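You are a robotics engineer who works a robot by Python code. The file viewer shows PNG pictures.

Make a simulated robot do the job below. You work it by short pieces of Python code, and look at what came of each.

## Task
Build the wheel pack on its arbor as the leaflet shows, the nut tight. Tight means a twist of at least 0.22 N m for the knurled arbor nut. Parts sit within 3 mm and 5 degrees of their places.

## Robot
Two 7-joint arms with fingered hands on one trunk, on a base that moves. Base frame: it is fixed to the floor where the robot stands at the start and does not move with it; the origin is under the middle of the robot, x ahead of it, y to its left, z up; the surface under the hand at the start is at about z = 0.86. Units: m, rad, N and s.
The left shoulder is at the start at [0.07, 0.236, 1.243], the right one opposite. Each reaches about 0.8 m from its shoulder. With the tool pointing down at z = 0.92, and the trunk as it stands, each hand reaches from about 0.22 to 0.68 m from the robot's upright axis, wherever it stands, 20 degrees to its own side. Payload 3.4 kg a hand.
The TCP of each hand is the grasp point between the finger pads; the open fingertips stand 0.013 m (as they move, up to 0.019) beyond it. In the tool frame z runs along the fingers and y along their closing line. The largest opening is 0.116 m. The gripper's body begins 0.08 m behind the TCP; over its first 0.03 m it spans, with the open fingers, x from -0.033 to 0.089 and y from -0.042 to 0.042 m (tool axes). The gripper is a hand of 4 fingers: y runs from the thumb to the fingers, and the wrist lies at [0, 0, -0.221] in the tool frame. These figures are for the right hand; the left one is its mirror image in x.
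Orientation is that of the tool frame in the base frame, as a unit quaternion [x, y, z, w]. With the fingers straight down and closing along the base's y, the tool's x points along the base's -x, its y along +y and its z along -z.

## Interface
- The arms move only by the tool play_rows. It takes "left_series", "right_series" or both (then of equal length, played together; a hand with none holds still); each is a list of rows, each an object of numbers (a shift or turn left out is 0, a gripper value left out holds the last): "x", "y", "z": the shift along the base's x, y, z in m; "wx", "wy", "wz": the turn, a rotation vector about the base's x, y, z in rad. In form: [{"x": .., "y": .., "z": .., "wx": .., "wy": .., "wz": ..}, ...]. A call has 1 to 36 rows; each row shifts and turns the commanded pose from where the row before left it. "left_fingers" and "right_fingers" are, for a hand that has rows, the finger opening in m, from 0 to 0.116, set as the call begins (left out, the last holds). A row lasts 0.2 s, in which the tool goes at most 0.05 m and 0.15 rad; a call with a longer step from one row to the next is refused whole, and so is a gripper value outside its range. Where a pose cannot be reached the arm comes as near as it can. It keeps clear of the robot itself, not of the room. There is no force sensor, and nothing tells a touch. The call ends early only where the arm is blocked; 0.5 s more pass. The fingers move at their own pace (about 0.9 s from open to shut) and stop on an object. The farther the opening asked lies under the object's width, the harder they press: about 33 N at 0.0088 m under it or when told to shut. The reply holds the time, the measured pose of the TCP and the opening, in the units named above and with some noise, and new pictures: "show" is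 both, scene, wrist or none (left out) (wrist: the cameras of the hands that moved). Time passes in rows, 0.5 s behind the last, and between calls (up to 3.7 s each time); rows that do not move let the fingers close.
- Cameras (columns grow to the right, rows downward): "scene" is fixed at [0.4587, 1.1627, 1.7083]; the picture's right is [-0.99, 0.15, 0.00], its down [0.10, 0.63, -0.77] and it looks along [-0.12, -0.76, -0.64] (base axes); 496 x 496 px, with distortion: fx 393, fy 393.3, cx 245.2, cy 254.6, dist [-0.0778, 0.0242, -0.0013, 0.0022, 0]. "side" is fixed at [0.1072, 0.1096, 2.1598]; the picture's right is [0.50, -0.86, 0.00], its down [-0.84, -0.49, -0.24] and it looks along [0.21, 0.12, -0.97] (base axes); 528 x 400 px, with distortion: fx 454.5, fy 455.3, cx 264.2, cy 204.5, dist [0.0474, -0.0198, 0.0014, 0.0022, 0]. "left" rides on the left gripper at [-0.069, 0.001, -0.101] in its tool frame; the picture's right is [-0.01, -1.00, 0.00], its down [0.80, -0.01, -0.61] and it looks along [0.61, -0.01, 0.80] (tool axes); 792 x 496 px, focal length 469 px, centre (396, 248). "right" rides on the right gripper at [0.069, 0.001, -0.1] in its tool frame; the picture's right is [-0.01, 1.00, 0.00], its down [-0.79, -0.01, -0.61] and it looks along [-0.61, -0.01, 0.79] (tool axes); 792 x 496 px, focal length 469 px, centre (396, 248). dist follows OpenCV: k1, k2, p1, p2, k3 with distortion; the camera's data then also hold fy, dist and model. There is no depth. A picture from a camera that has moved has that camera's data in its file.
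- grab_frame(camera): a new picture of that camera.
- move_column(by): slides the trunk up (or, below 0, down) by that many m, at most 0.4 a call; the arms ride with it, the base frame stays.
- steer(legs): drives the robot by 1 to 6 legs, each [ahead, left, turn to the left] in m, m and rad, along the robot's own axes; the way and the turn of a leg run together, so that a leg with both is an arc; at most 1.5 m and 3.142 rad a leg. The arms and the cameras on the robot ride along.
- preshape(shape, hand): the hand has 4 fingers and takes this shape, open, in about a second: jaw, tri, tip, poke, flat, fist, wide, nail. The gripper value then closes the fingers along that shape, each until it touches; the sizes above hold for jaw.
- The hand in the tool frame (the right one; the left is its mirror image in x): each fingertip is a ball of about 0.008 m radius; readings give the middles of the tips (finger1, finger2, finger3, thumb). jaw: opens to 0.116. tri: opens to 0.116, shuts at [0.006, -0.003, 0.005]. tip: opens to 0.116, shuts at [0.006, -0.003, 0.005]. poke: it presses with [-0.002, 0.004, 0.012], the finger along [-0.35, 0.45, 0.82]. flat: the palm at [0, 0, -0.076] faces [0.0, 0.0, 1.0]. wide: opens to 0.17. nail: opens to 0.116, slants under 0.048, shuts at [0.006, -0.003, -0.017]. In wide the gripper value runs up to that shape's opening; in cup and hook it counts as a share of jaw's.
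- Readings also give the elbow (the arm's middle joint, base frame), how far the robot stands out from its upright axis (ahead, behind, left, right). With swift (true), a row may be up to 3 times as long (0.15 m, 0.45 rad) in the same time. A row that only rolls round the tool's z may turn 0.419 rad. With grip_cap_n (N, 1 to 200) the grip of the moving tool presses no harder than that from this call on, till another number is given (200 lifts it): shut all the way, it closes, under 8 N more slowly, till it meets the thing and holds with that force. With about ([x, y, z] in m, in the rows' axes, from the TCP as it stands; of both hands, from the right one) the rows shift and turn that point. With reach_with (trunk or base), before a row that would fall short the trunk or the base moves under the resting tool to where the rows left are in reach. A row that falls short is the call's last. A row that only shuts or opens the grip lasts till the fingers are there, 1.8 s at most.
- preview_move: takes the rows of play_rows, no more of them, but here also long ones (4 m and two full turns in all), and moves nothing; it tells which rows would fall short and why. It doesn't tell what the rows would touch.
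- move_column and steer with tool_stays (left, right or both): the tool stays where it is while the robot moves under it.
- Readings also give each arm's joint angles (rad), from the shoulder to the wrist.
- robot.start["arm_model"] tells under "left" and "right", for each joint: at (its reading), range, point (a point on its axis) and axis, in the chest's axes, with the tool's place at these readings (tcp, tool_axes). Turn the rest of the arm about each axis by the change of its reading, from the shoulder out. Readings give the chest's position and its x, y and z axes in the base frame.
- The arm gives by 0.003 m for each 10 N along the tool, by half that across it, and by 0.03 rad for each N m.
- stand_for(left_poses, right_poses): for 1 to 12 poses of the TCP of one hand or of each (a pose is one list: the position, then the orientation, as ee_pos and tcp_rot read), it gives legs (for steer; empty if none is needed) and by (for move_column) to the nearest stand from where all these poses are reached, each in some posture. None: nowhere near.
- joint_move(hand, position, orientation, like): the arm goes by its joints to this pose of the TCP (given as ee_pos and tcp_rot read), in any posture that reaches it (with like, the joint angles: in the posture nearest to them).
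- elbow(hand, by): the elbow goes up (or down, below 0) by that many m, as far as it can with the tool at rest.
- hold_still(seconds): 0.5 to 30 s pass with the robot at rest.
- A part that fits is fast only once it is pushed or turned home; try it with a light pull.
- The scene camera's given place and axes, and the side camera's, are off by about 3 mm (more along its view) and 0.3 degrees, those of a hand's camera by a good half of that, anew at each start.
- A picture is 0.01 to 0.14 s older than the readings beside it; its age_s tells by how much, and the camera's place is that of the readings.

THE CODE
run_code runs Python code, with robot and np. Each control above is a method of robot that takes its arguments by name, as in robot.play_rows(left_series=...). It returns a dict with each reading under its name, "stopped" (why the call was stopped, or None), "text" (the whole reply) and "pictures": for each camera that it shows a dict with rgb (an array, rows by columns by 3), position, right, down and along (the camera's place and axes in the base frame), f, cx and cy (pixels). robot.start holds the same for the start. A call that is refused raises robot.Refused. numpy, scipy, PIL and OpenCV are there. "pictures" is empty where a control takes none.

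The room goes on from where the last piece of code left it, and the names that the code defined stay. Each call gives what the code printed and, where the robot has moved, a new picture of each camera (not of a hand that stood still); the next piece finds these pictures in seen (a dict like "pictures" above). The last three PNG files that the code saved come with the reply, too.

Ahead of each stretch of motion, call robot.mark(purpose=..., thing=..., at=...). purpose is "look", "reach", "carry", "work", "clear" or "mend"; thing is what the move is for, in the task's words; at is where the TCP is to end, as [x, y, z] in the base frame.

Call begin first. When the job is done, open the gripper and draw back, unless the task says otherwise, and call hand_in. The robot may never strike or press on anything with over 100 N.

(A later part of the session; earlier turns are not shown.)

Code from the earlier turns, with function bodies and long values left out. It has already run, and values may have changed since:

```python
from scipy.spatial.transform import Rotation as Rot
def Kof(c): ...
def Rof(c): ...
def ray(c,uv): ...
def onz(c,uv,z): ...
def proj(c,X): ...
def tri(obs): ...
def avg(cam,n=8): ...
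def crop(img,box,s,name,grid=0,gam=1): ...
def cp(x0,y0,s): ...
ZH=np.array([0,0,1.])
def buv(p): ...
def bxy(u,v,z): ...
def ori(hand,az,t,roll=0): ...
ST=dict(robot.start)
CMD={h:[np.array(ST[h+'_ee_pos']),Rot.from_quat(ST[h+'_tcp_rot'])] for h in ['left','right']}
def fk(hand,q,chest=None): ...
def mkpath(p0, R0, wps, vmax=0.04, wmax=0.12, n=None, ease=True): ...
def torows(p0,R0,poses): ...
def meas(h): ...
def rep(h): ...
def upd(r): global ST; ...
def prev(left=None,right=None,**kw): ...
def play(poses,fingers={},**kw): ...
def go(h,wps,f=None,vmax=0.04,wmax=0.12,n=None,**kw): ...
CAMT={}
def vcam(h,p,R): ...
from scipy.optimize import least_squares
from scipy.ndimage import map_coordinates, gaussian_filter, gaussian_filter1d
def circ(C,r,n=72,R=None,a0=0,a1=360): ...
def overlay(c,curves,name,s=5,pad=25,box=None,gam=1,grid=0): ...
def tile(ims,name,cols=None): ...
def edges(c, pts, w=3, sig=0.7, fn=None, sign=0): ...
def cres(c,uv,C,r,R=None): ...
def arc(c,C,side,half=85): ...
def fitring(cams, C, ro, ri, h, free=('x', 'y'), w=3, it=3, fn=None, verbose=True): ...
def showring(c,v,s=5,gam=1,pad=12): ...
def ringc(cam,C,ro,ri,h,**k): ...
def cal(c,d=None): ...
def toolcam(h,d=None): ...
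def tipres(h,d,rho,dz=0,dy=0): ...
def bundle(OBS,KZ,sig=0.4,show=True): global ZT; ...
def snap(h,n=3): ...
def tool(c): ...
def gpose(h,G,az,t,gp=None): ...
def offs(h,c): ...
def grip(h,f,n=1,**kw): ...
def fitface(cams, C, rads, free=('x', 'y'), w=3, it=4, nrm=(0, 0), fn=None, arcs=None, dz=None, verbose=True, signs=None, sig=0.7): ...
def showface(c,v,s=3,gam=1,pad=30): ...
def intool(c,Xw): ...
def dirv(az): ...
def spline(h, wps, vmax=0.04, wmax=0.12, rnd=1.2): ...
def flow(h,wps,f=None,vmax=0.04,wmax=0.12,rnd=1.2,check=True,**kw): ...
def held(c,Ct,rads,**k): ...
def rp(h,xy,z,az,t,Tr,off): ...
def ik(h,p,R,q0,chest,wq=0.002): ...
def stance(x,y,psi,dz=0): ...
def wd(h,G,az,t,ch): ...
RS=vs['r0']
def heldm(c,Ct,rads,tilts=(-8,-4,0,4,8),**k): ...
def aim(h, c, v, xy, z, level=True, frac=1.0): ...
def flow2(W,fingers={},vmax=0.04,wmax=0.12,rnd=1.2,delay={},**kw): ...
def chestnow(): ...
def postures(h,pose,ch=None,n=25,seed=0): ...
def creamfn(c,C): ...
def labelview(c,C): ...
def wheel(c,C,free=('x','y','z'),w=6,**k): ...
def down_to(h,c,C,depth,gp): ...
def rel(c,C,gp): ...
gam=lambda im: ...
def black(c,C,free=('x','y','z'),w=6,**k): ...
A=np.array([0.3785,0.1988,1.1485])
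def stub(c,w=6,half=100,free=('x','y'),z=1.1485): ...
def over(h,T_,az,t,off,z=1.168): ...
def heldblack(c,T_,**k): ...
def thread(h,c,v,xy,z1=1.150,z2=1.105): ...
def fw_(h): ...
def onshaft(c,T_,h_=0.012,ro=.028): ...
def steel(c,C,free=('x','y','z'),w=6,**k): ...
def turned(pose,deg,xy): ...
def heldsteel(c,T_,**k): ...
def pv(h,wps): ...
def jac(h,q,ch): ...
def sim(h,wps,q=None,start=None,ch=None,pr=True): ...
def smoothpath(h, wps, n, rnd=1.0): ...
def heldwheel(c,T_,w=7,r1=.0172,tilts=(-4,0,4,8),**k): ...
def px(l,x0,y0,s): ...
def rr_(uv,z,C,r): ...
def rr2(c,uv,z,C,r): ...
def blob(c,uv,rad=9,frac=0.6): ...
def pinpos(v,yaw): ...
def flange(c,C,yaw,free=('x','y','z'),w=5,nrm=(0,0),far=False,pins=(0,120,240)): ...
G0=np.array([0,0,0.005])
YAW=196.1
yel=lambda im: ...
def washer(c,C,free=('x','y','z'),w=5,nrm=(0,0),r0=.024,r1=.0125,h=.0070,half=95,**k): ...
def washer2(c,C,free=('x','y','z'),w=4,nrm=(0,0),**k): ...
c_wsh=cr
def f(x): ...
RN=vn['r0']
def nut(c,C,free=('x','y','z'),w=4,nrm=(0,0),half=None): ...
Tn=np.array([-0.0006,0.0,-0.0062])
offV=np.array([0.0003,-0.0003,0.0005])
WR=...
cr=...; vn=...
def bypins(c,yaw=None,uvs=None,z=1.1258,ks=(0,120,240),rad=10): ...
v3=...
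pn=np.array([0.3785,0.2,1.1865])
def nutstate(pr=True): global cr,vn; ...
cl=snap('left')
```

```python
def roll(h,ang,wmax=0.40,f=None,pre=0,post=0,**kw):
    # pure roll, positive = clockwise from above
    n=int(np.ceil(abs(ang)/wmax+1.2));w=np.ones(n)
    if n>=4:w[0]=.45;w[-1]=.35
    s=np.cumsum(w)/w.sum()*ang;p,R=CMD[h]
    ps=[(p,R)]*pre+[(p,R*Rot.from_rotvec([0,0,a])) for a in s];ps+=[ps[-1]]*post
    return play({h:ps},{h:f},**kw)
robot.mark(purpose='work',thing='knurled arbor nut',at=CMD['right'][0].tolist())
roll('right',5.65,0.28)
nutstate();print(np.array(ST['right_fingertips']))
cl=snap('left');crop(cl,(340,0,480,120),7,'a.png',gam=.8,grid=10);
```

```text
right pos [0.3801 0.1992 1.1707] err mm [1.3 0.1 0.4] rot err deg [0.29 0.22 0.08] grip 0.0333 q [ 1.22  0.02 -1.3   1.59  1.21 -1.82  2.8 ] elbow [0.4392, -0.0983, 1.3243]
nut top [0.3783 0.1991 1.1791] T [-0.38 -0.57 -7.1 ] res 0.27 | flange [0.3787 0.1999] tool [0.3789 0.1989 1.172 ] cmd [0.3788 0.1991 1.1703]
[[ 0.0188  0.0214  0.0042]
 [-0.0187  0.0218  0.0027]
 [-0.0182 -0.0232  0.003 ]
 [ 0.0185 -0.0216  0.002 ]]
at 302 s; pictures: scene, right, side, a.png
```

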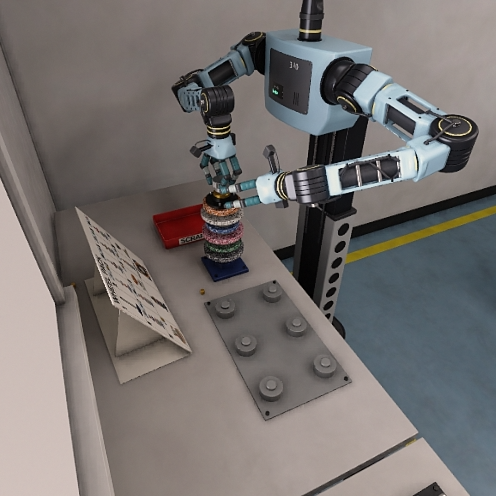

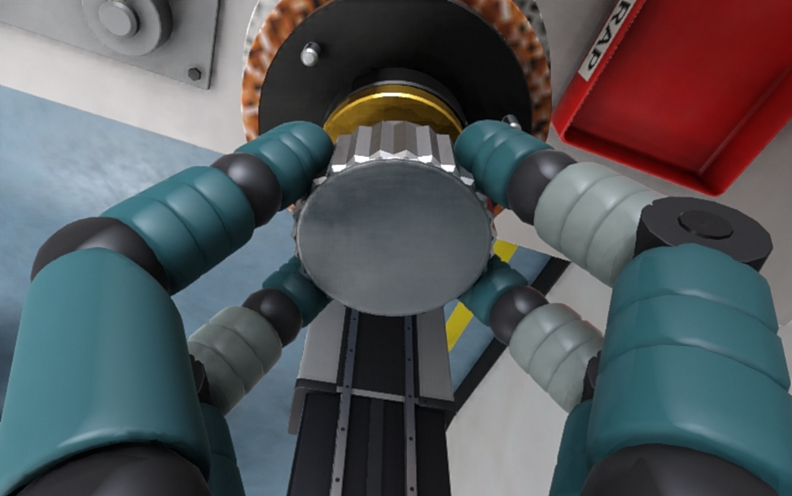

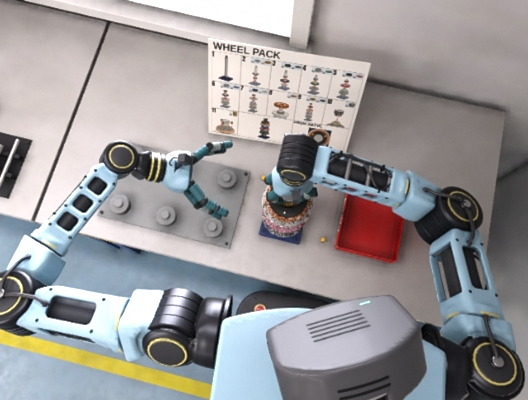

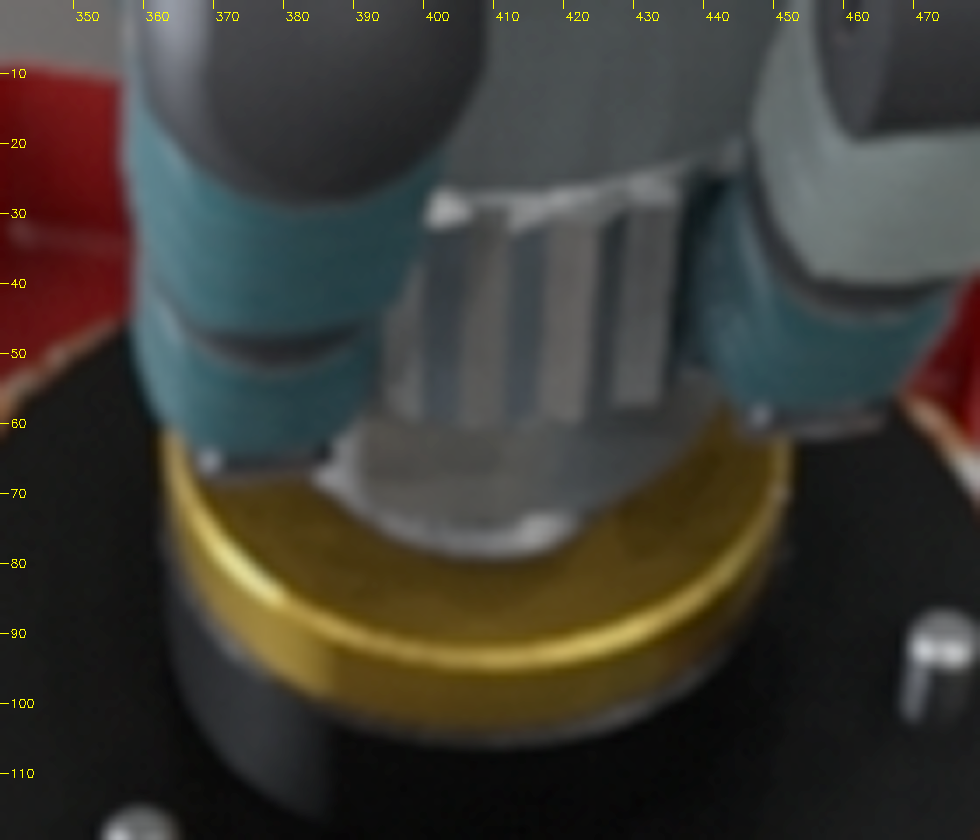

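```python
def rollz(h,ang,dz0=0,dz1=0,wmax=0.41,f=None,pre=0,post=0,**kw):
    # roll (positive = clockwise from above); the slow first and last rows carry the small shifts
    sg=np.sign(ang);e=0.14*sg;n=int(np.ceil((abs(ang)-0.28)/wmax));s=np.cumsum([e]+[(ang-2*e)/n]*n+[e]);p,R=CMD[h]
    p0=p+np.array(dz0)*(ZH if np.ndim(dz0)==0 else 1);p1=p0+np.array(dz1)*(ZH if np.ndim(dz1)==0 else 1)
    ps=[(p,R)]*pre+[(p0,R*Rot.from_rotvec([0,0,a])) for a in s[:-1]]+[(p1,R*Rot.from_rotvec([0,0,s[-1]]))];ps+=[ps[-1]]*post
    return play({h:ps},{h:f},**kw)
def lview(name='a.png'):
    global cl
    cl=snap('left');crop(cl,(340,0,480,140),7,name,gam=.8,grid=10);return cl
rollz('right',-5.6,0.002,0,f=0.05,pre=3)
nutstate();print(np.array(ST['right_fingertips']));lview('a.png');n1=cl
rollz('right',5.6,-0.0012,-0.0011,f=0.024,pre=3,grip_cap_n=16)
nutstate();print(np.array(ST['right_fingertips']));lview('b.png');n2=cl
```

```text
right pos [0.3794 0.1982 1.1725] err mm [ 0.6 -0.9  0.2] rot err deg [-0.22  0.23  0.  ] grip 0.0504 q [ 1.46  0.05 -1.52  1.58  1.46 -1.61 -2.74] elbow [0.4543, -0.0991, 1.3847]
nut top [0.3774 0.1996 1.1768] T [-1.22 -1.1  -4.61] res 0.19 | flange [0.379  0.1992] tool [0.3785 0.1984 1.1722] cmd [0.3788 0.1991 1.1723]
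[[ 0.0185  0.0327  0.0052]
 [-0.0185  0.0334  0.0041]
 [-0.0194 -0.0331  0.0045]
 [ 0.0185 -0.0332  0.0053]]
right pos [0.3792 0.1994 1.1703] err mm [0.4 0.3 0.3] rot err deg [-0.11 -0.04  0.08] grip 0.0341 q [ 1.21  0.01 -1.3   1.58  1.2  -1.83  2.8 ] elbow [0.4384, -0.0956, 1.3266]
nut top [0.3787 0.1993 1.1771] T [ 0.16 -0.28 -7.48] res 0.26 | flange [0.3791 0.1999] tool [0.3787 0.1989 1.1697] cmd [0.3788 0.1991 1.17  ]
[[ 0.0191  0.0234  0.0045]
 [-0.0186  0.0224  0.0047]
 [-0.019  -0.0231  0.0041]
 [ 0.0191 -0.023   0.0044]]
at 312 s; pictures: scene, side, a.png, b.png
```

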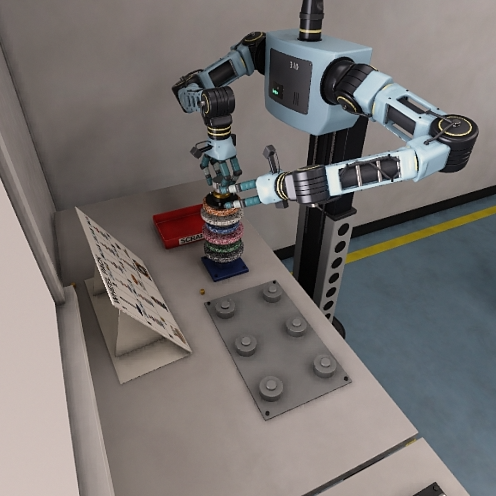

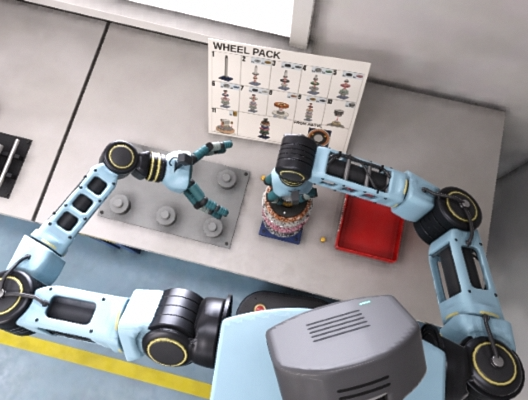

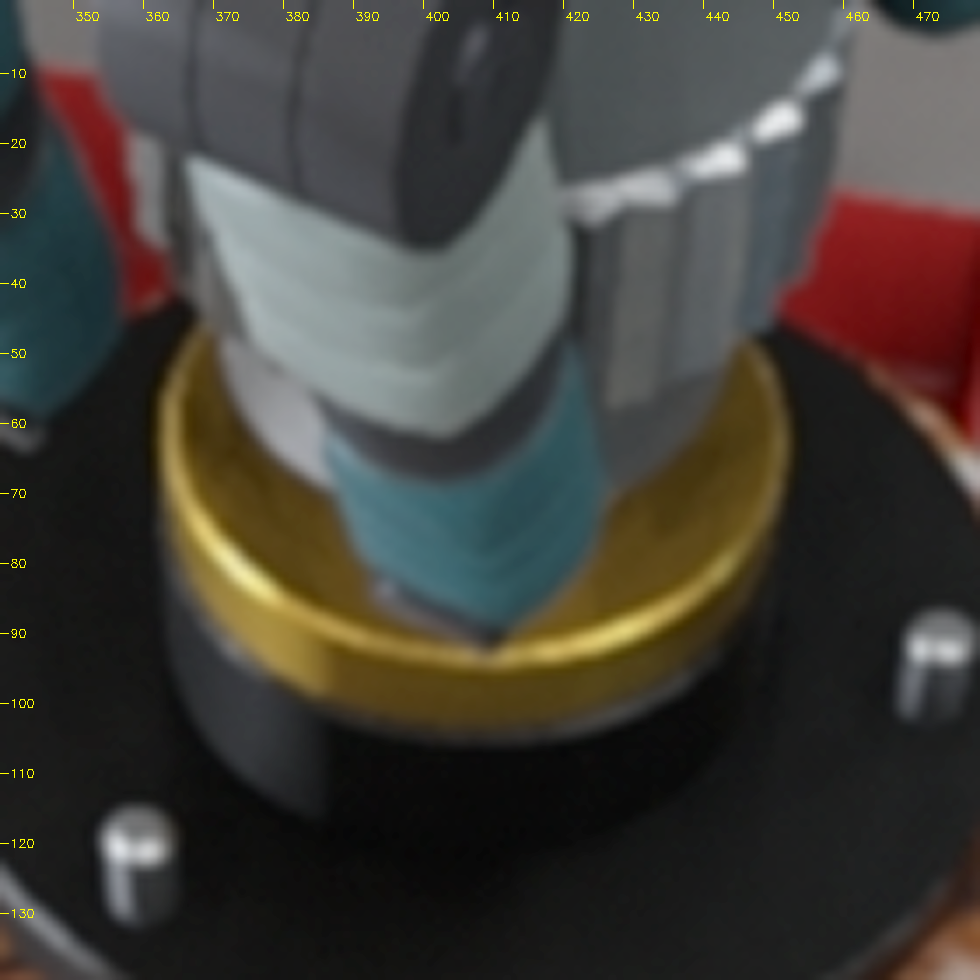

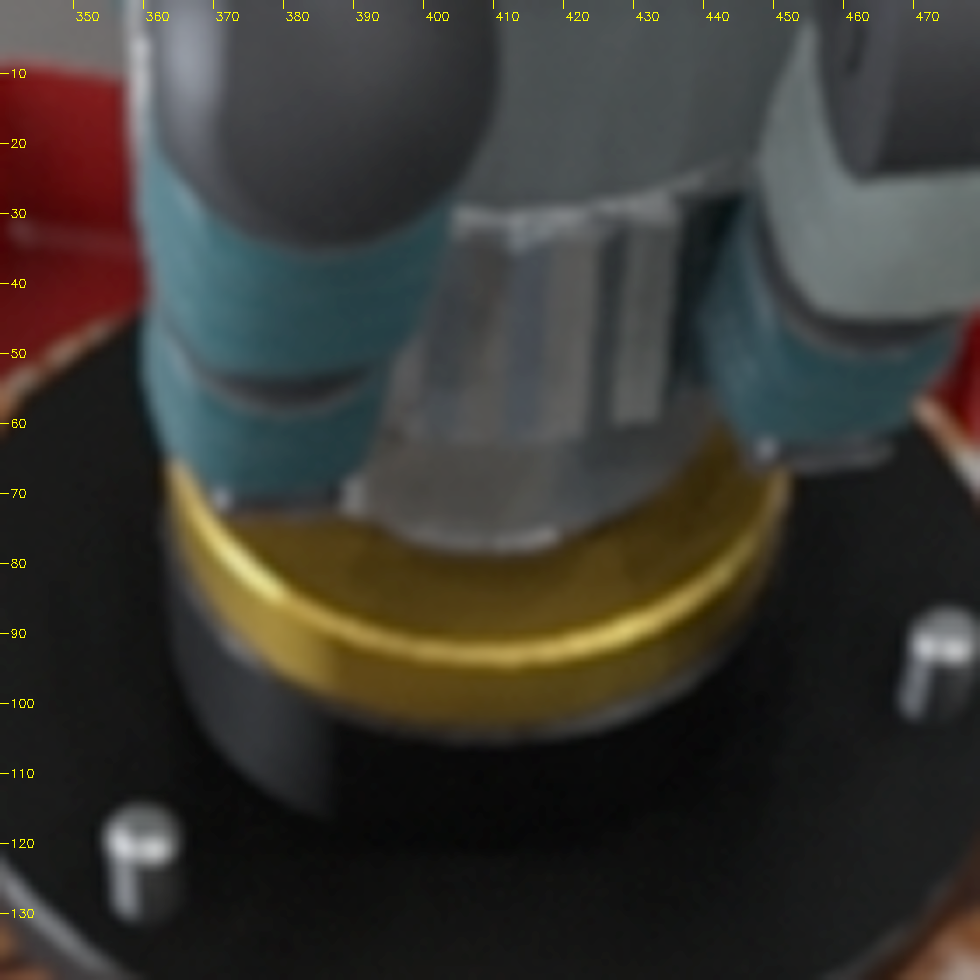

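```python
def gap(c):
    vw_=fitface([c],[0.3805,0.2012,1.1415],[.024,.024],dz=[.007,.0007],arcs=[('near',60),('near',60)],fn=lambda im:im[...,0]-im[...,2],free=('x','y'),w=3,verbose=False)
    C=vw_['C'].copy();im=c['rgb'].astype(float).mean(-1)
    prof=gaussian_filter1d(im[:,406:424].mean(1),0.7);d=np.gradient(prof);k=np.argmax(d[20:55])+20
    kk=k+0.5*(d[k-1]-d[k+1])/(d[k-1]-2*d[k]+d[k+1])
    n_=np.array(c['position'])-C;n_[2]=0;n_/=np.linalg.norm(n_)
    zs=np.linspace(1.165,1.185,81);ys=proj(c,np.array([[*(C+n_*0.0236)[:2],z] for z in zs]))[:,1]
    z=np.interp(kk,ys[::-1],zs[::-1]);print('top edge row %.2f  nut top over washer %.2f mm'%(kk,(z-1.1415)*1e3));return z-1.1415
gap(n2)
for i in range(2):
    rollz('right',-5.6,0.001 if i==0 else 0,0,f=0.05,pre=3)
    rollz('right',5.6,-0.0007,-0.0006,f=0.024,pre=3)
    nutstate();lview('ab'[i]+'.png');gap(cl)
```

```text
top edge row 29.14  nut top over washer 38.83 mm
right pos [0.3787 0.199  1.1708] err mm [-0.1 -0.1 -0.2] rot err deg [0.12 0.11 0.23] grip 0.0499 q [ 1.48  0.06 -1.55  1.59  1.48 -1.59 -2.74] elbow [0.4557, -0.1001, 1.3903]
right pos [0.3795 0.1983 1.1676] err mm [ 0.7 -0.8 -2.1] rot err deg [ 0.22  0.07 -0.17] grip 0.0339 q [ 1.22  0.02 -1.31  1.6   1.21 -1.81  2.81] elbow [0.4392, -0.0949, 1.3224]
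nut top [0.3801 0.199  1.1762] T [ 0.37 -0.33 -8.1 ] res 0.31 | flange [0.38   0.1996] tool [0.3799 0.1985 1.1681] cmd [0.3788 0.1991 1.1697]
top edge row 31.82  nut top over washer 35.08 mm
right pos [0.3784 0.1985 1.1689] err mm [-0.4 -0.6 -0.8] rot err deg [-0.23  0.12  0.  ] grip 0.05 q [ 1.48  0.05 -1.55  1.58  1.48 -1.59 -2.74] elbow [0.4542, -0.1003, 1.3864]
right pos [0.3785 0.1984 1.1674] err mm [-0.3 -0.7 -1. ] rot err deg [-0.04  0.11  0.19] grip 0.0344 q [ 1.22  0.02 -1.31  1.59  1.22 -1.81  2.8 ] elbow [0.4405, -0.098, 1.3262]
nut top [0.3786 0.1987 1.1736] T [ 0.43 -0.43 -6.54] res 0.27 | flange [0.3788 0.1994] tool [0.3785 0.1981 1.1671] cmd [0.3788 0.1991 1.1684]
top edge row 35.70  nut top over washer 33.31 mm
at 331 s; pictures: scene, side, a.png, b.png
```

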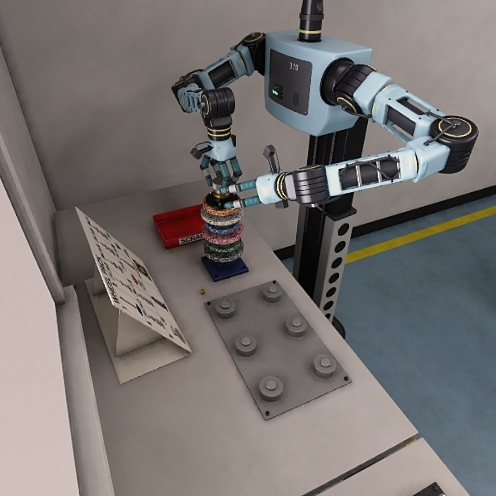

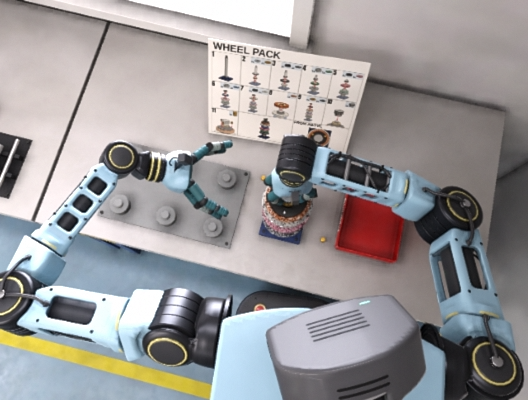

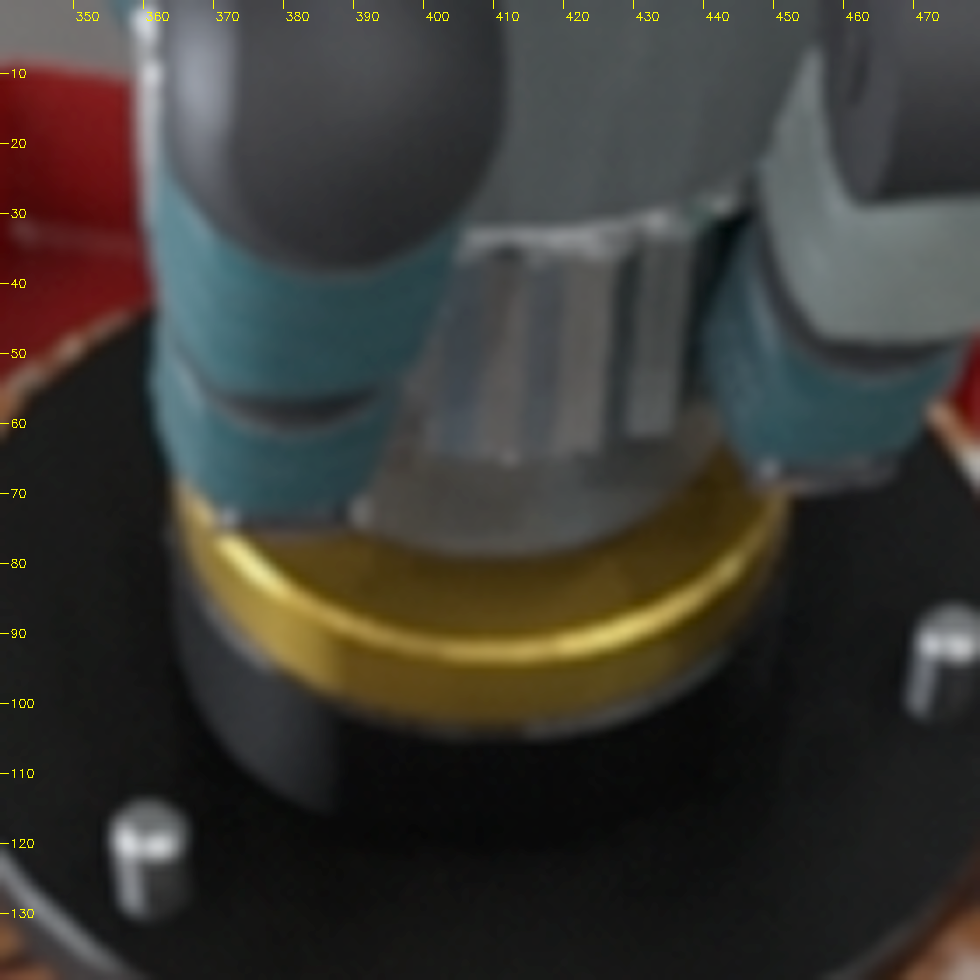

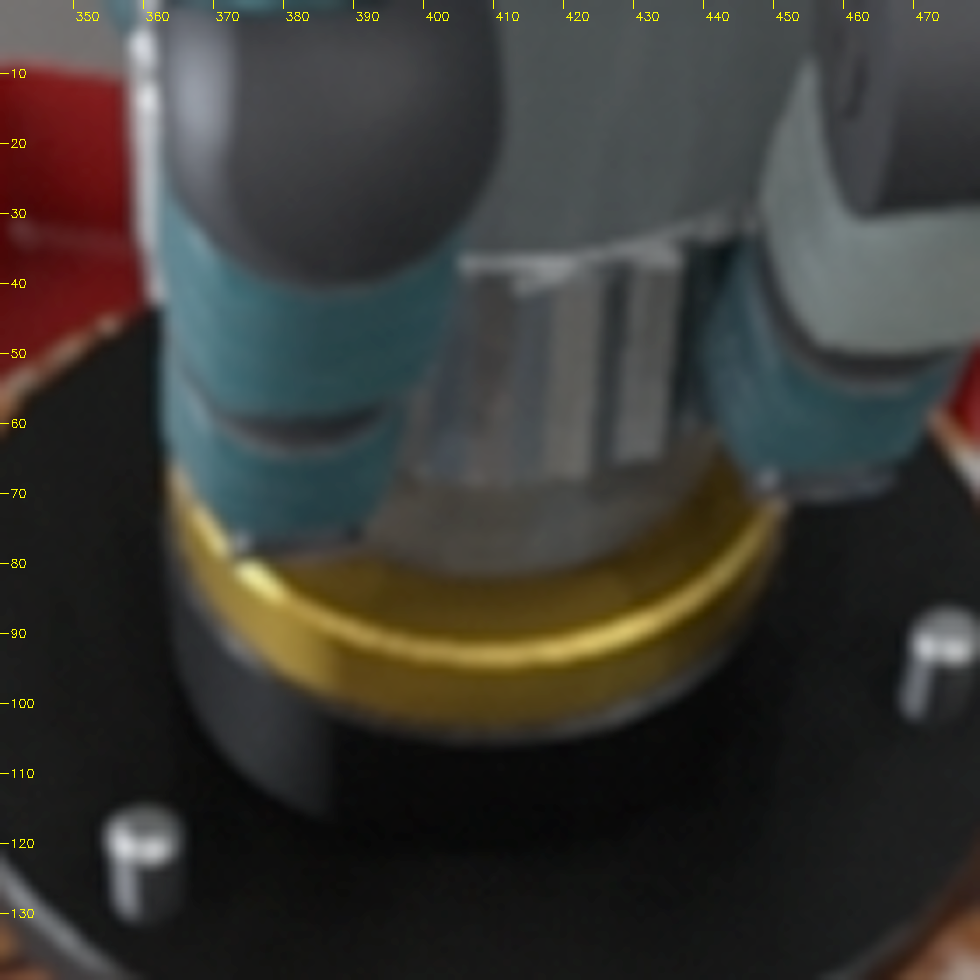

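```python
def twist(n=6):
    a=[]
    for i in range(n):
        c=robot.grab_frame(camera='right')['pictures']['right'];R=Rot.from_matrix(Rof(c).T@CAMT['right'][1])
        a.append(np.degrees((CMD['right'][1].inv()*R).as_rotvec()[2]))
    p,R=meas('right');b=np.degrees((CMD['right'][1].inv()*R).as_rotvec()[2])
    print('wrist lag deg: camera %.2f, reading %.2f'%(-np.mean(a),-b),' tips',np.round(np.array(ST['right_fingertips'])[:,:2]*1e3,1).tolist());return -(np.mean(a)+b)/2
def teeth(c,v):
    # phase of the 28 knurl teeth in the hand's frame, degrees
    p,R=tool(c);xa=R.apply([1,0,0]);a0=np.degrees(np.arctan2(xa[1],xa[0]));an=np.linspace(-32.14,32.14,161)
    im=c['rgb'].astype(float).mean(-1);val=0
    for dz in (0.005,0.008,0.011):
        uv=proj(c,np.array([v['C']+0.0245*dirv(a0+a)-ZH*dz for a in an]));val=val+map_coordinates(im,[uv[:,1],uv[:,0]],order=1)
    z=((val-val.mean())*np.exp(1j*np.radians(an*28))).sum();return np.degrees(np.angle(z))/28
twist()
rollz('right',-5.6,0,0,f=0.05,pre=3)
LAG=[]
for i,ang in enumerate((2.8,1.4,1.4)):
    rollz('right',ang,-0.0004,0,f=0.024 if i==0 else None,pre=3 if i==0 else 0,wmax=0.33)
    nutstate();lg=twist();LAG.append(lg);print('teeth',teeth(cr,vn))
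    if lg>0.5:break
lview('a.png');gap(cl)
```

```text
wrist lag deg: camera 0.18, reading 0.19  tips [[18.7, 24.0], [-17.7, 22.9], [-18.7, -22.8], [19.9, -23.6]]
right pos [0.3797 0.1978 1.1685] err mm [ 0.9 -1.3  0.1] rot err deg [-0.11  0.12  0.  ] grip 0.0503 q [ 1.47  0.05 -1.54  1.58  1.47 -1.59 -2.74] elbow [0.4509, -0.1012, 1.3859]
right pos [0.3797 0.2002 1.1672] err mm [ 0.9  1.1 -0.8] rot err deg [-0.23 -0.03  1.01] grip 0.0339 q [ 1.4   0.05 -1.47  1.59  1.4  -1.66  0.04] elbow [0.4543, -0.1006, 1.3677]
nut top [0.3804 0.1987 1.1723] T [ 0.35  0.29 -6.54] res 0.38 | flange [0.379  0.1982] tool [0.3808 0.1985 1.1657] cmd [0.3788 0.1991 1.168 ]
wrist lag deg: camera 0.99, reading 1.01  tips [[18.8, 23.7], [-19.5, 23.2], [-18.9, -21.7], [18.3, -23.9]]
teeth -3.263513367109049
top edge row 37.17  nut top over washer 32.56 mm
at 340 s; pictures: scene, right, side, a.png
```

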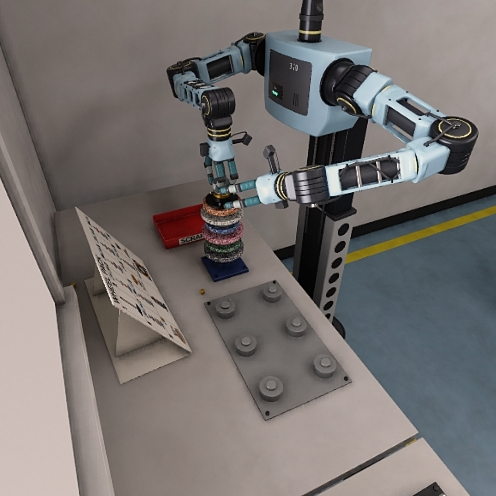

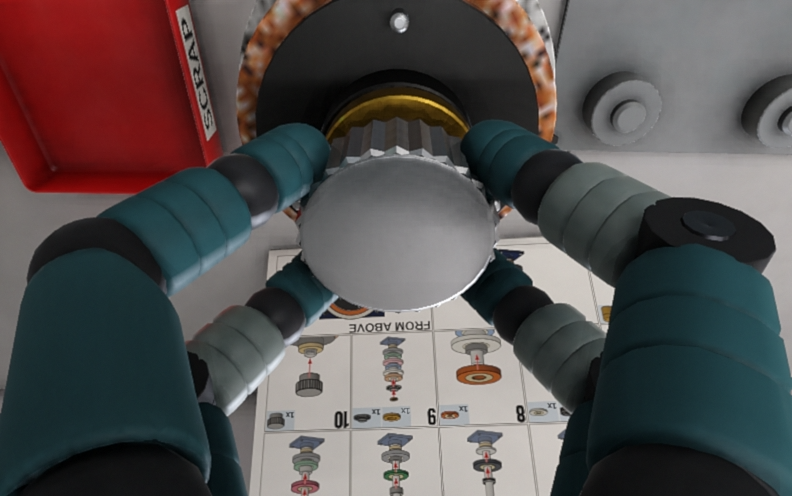

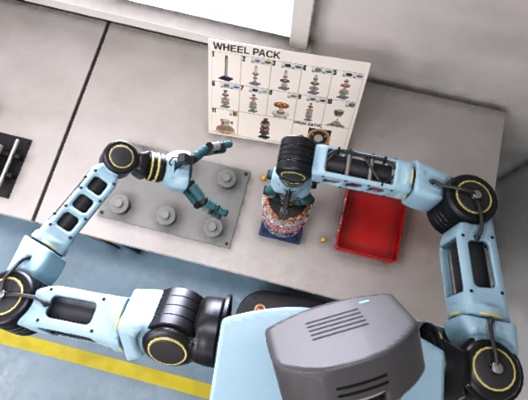

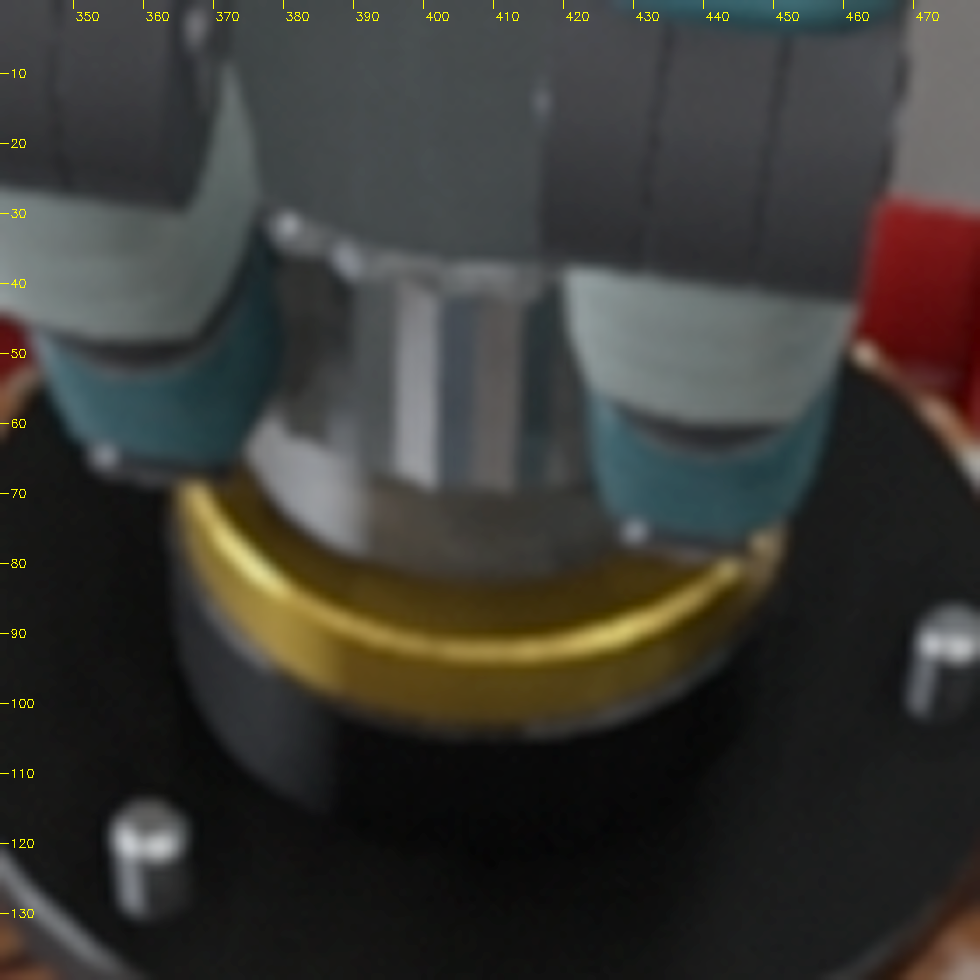

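```python
cl=snap('left',8);c_t1=cl
rb=lambda im:im[...,0]-im[...,2]
def neckfit(c,z0,arcs=(('near',60),),free=('z',),r=0.019):
    vw_=fitface([c],[0.3805,0.2012,1.1415],[.024,.024],dz=[.007,.0007],arcs=[('near',60),('near',100)],fn=rb,free=('x','y'),w=3,verbose=False)
    v=fitface([c],[vw_['x'],vw_['y'],z0],[r],arcs=list(arcs),fn=rb,free=free,w=4,verbose=False)
    print('washer',vw_['C'],'res %.2f'%vw_['res'],'neck above washer %.2f mm r %.2f res %.2f'%((v['z']-1.1415)*1e3,v['r0']*1e3,v['res']));return vw_,v
a0=arc(cl,A,'near',0)[0]
w1_,v1=neckfit(n1,1.149,arcs=[(a0-100,a0+100)],free=('z','r0'))
w2_,v2=neckfit(n2,1.147,arcs=[(a0-20,a0+75)],free=('z',),r=v1['r0'])
w3_,v3=neckfit(cl,1.143,arcs=[(a0-75,a0+25)],free=('z',),r=v1['r0'])
tile([overlay(n1,w1_['curves'](n1)+v1['curves'](n1),None,7,box=(350,20,470,115),gam=.7),overlay(cl,w3_['curves'](cl)+v3['curves'](cl),None,7,box=(350,20,470,115),gam=.7)],'a.png')
bypins(cl,ks=(0,240),rad=6)
```

```text
washer [0.3783 0.2013 1.1415] res 0.23 neck above washer 7.37 mm r 18.77 res 0.50
washer [0.3784 0.201  1.1415] res 0.29 neck above washer 5.42 mm r 18.77 res 0.49
washer [0.3789 0.2026 1.1415] res 0.20 neck above washer 1.23 mm r 18.77 res 0.25
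flange centre [0.3786 0.2024] yaw 196.4 res mm [-0.2 -0.2  0.2  0.2]
at 340 s; pictures: a.png
```

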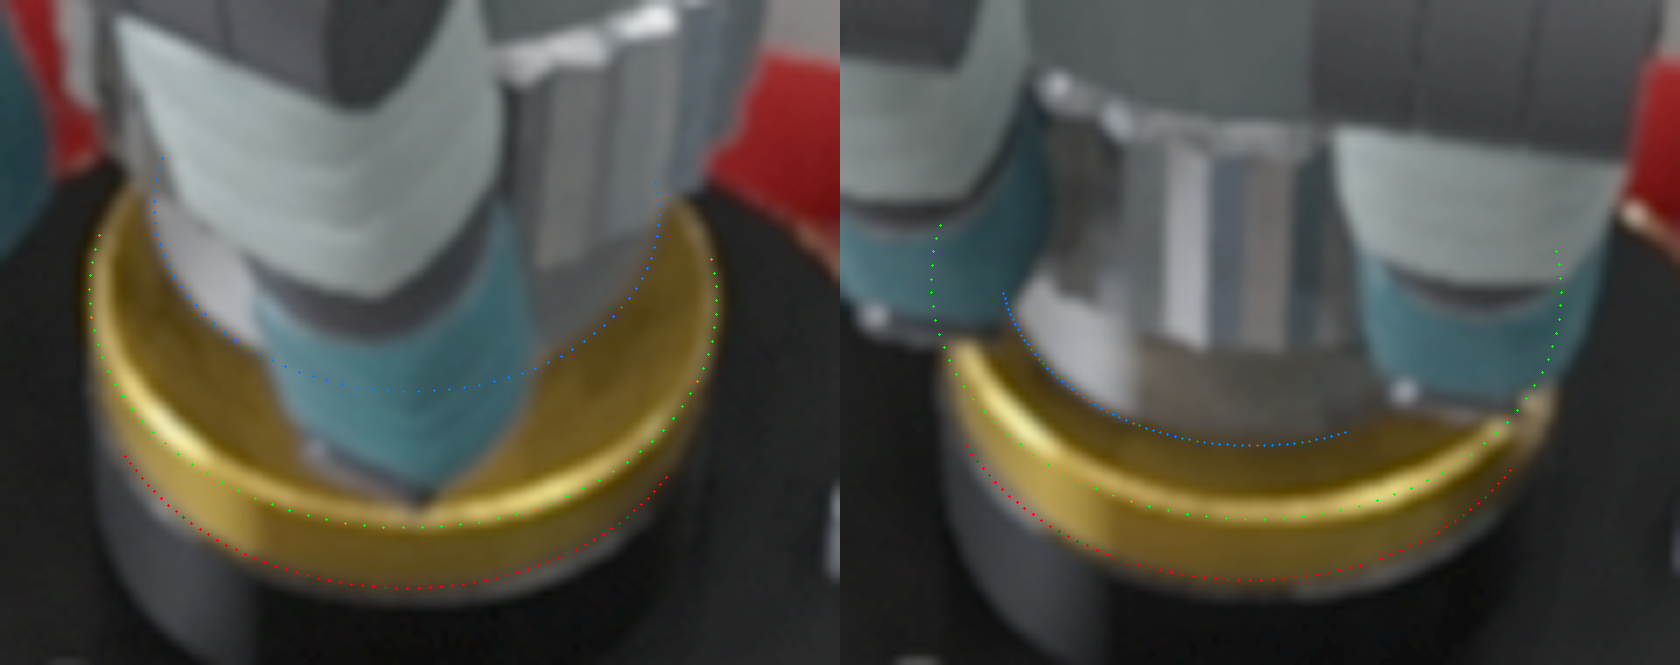

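```python
nutstate();t0=teeth(cr,vn);p,R0_=tool(cr);cr0=cr
p,R=CMD['right']
play({'right':[(p,R)]+[(p,R*Rot.from_rotvec([0,0,a])) for a in (0.03,0.065,0.10)]},{'right':0.022},grip_cap_n=22)
nutstate();t1=teeth(cr,vn);p,R1_=tool(cr);twist()
print('hand turned %.2f deg, teeth moved in the hand frame %.2f deg'%(np.degrees((R0_.inv()*R1_).as_rotvec()[2]),(t1-t0+6.43)%12.857-6.43))
cl=snap('left',6);neckfit(cl,1.143,arcs=[(a0-75,a0+25)],free=('z',),r=0.01877);bypins(cl,ks=(0,240),rad=6)
tile([crop(c_t1,(350,20,470,115),7,None,gam=.7,grid=10),crop(cl,(350,20,470,115),7,None,gam=.7,grid=10),crop(cr0,(320,100,470,200),5.5,None,gam=.7),crop(cr,(320,100,470,200),5.5,None,gam=.7)],'a.png',2)
```

```text
nut top [0.3804 0.1987 1.1723] T [ 0.34  0.29 -6.52] res 0.35 | flange [0.3791 0.1982] tool [0.3808 0.1985 1.1657] cmd [0.3788 0.1991 1.168 ]
right pos [0.3795 0.2003 1.1671] err mm [ 0.7  1.2 -0.9] rot err deg [-0.11 -0.01  2.69] grip 0.0337 q [ 1.39  0.04 -1.47  1.58  1.39 -1.67  0.11] elbow [0.4503, -0.099, 1.367]
nut top [0.3786 0.198  1.1734] T [ 0.29  0.16 -6.59] res 0.30 | flange [0.3773 0.1977] tool [0.3789 0.1979 1.1668] cmd [0.3788 0.1991 1.168 ]
wrist lag deg: camera 2.58, reading 2.69  tips [[18.3, 21.8], [-19.5, 23.2], [-18.9, -21.7], [18.5, -22.8]]
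hand turned 4.13 deg, teeth moved in the hand frame 3.58 deg
washer [0.3792 0.2025 1.1415] res 0.38 neck above washer 1.04 mm r 18.77 res 0.25
flange centre [0.3787 0.2023] yaw 196.4 res mm [-0.1 -0.1  0.1  0.1]
at 342 s; pictures: scene, right, side, a.png
```

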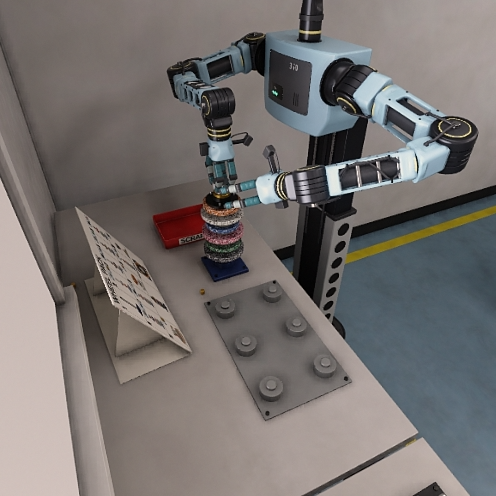

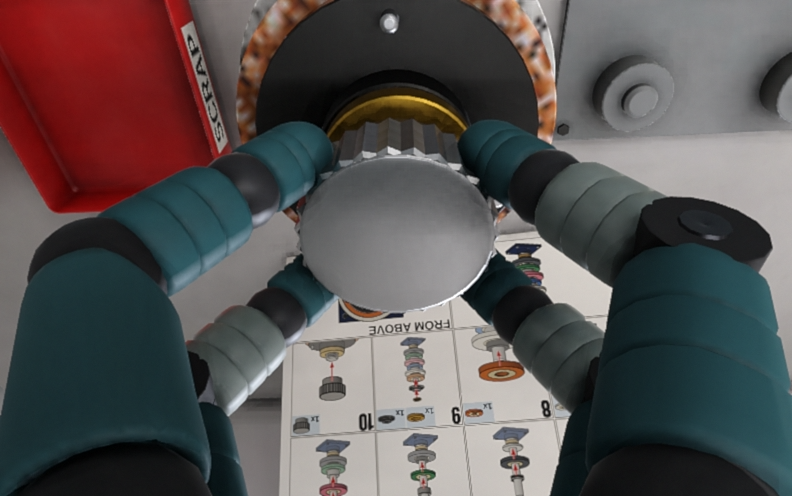

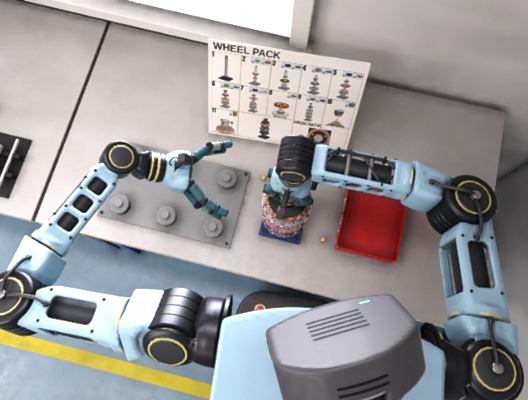

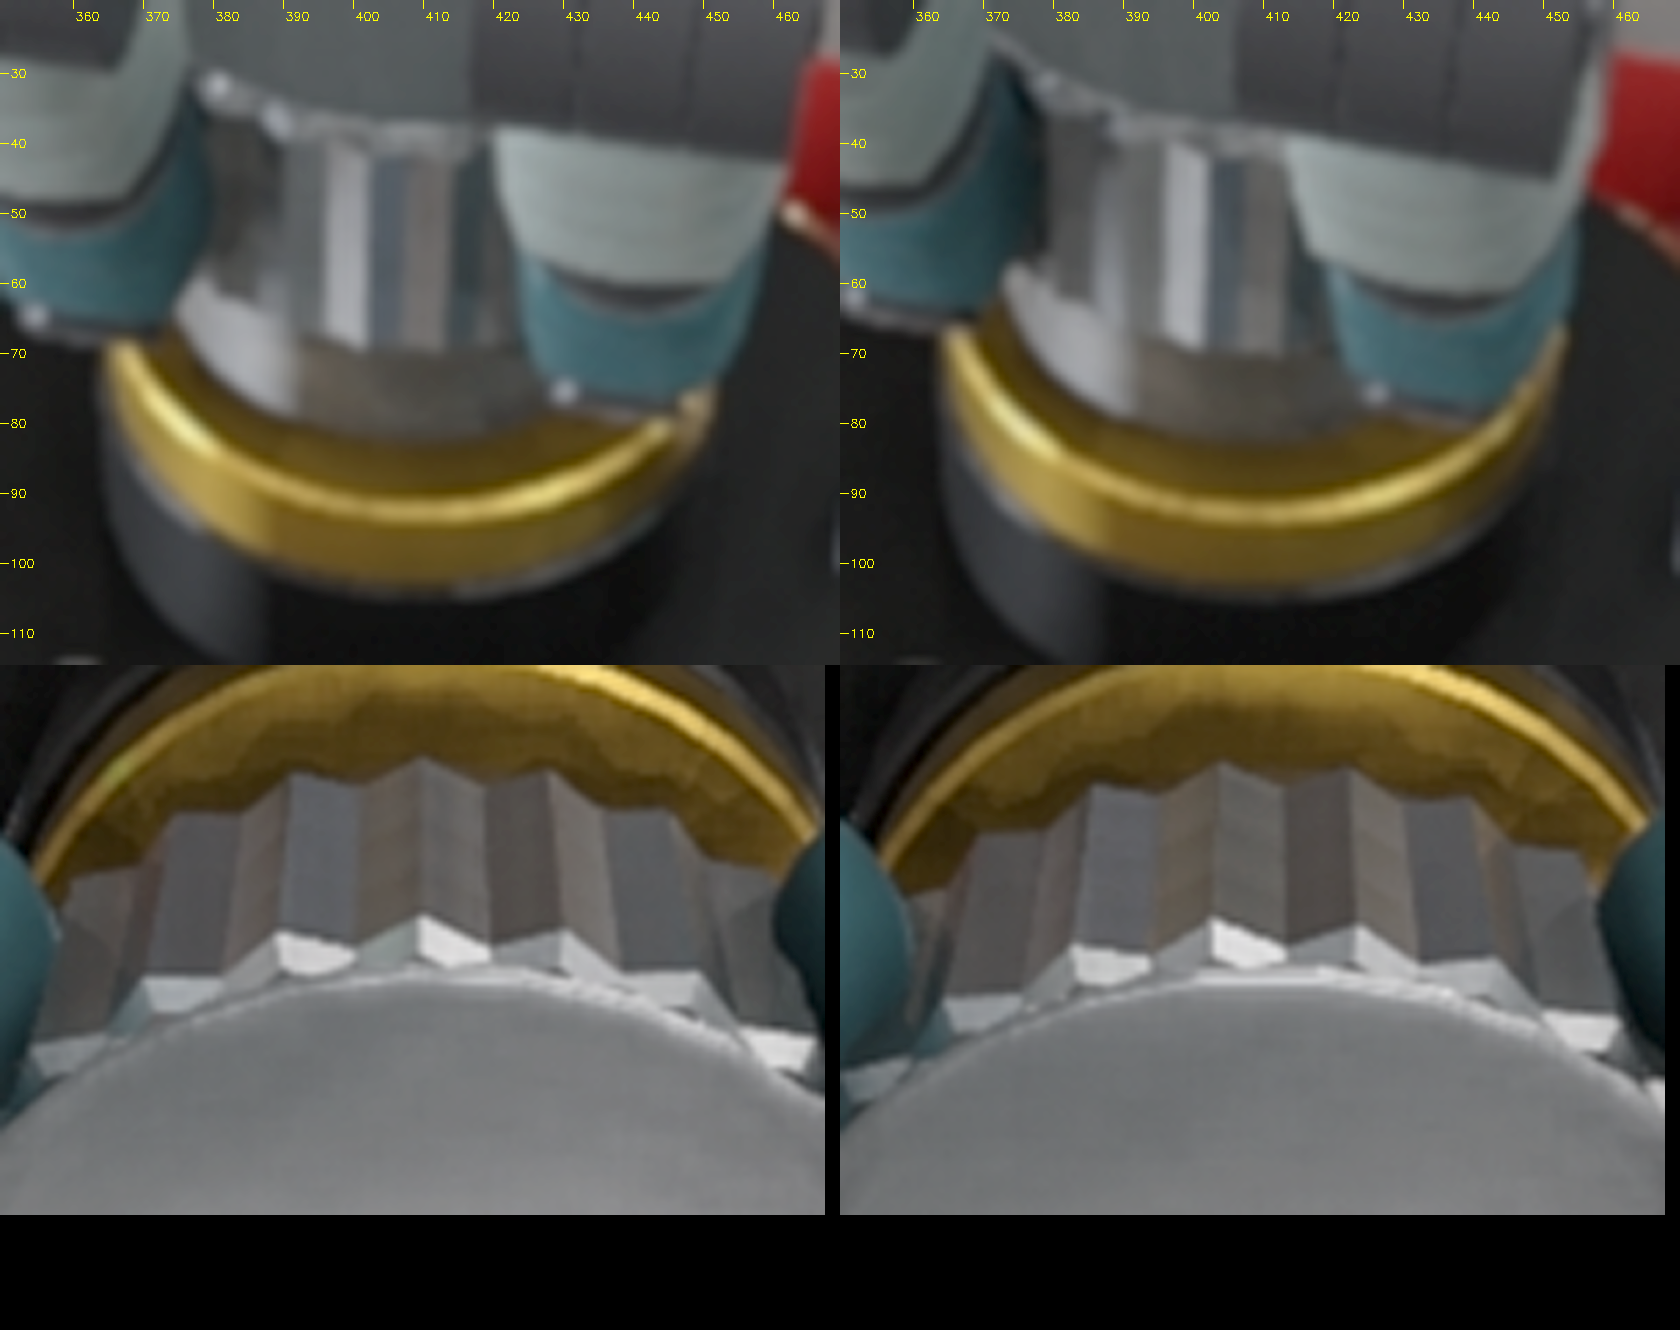

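```python
robot.mark(purpose='clear',thing='knurled arbor nut',at=[0.383,0.12,1.21])
p,R=CMD['right']
play({'right':[(p,R)]*2},{'right':0.056},grip_cap_n=200)
cl=snap('left',6);c_t2=cl;neckfit(cl,1.143,arcs=[(a0-75,a0+25)],free=('z',),r=0.01877);bypins(cl,ks=(0,240),rad=6)
WR=[(p+[0,0,0.036],R),gpose('right',[0.385,0.10,1.20],230,0,G0)]
flow('right',WR,vmax=0.03,rnd=0.6)
robot.mark(purpose='reach',thing='brass weight',at=[0.379,0.074,0.875])
r=upd(robot.preshape(shape='tip',hand='right'));print(r['text'])
cr=snap('right');cl=snap('left',6);c_t3=cl
crop(cl,(320,0,500,150),7,'a.png',gam=.7,grid=10);
```

```text
right pos [0.3785 0.1978 1.1683] err mm [-0.3 -1.3  0.3] rot err deg [-0.24  0.09  0.04] grip 0.056 q [ 1.39  0.04 -1.46  1.58  1.39 -1.67  0.14] elbow [0.4503, -0.099, 1.367]
washer [0.3783 0.2023 1.1415] res 0.30 neck above washer 0.91 mm r 18.77 res 0.62
flange centre [0.3788 0.2021] yaw 196.2 res mm [-0.1 -0.1  0.1  0.1]
right pos [0.3846 0.0981 1.2053] err mm [-0.4 -1.9  0.3] rot err deg [ 0.2  -0.16  0.05] grip 0.056 q [ 1.42  0.39 -1.4   2.01  1.49 -1.74 -0.45] elbow [0.4776, -0.1894, 1.3789]
t: 346.3
left_ee_pos: [0.3162, 0.3291, 1.2207]
left_tcp_rot: [0.439, 0.731, -0.27, 0.447]
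left_grip_width: 0.1358
left_shape: wide
left_fingertips: [[-0.0191, 0.0769, -0.0013], [0.0192, 0.0751, -0.0004], [0.0199, -0.0744, -0.0007], [-0.0191, -0.0756, -0.0018]]
left_joint angles: [-0.735, 1.429, 0.496, 2.025, 2.491, -1.063, 0.068]
left_elbow: [-0.0741, 0.4711, 1.3805]
right_ee_pos: [0.3846, 0.0977, 1.2053]
right_tcp_rot: [-0.423, 0.906, 0.0, 0.001]
right_grip_width: 0.1142
right_shape: tip
right_fingertips: [[0.0189, 0.0651, 0.0049], [-0.0195, 0.0648, 0.0042], [-0.0191, -0.0647, 0.0056], [0.0189, -0.0651, 0.005]]
right_joint angles: [1.421, 0.391, -1.395, 2.009, 1.491, -1.735, -0.452]
right_elbow: [0.4776, -0.1894, 1.3789]
trunk travel left (down, up): [-0.92, 0.02]
robot x, y, heading: [0.0491, -0.031, 0.389]
stands out: [0.467, 0.263, 0.575, 0.371]
chest position: [0.0543, -0.0221, 1.4136]
chest axes: [[0.9244, 0.3813, -0.0021], [-0.3813, 0.9244, -0.0013], [0.0015, 0.002, 1.0]]
at 346 s; pictures: scene, right, side, a.png
```

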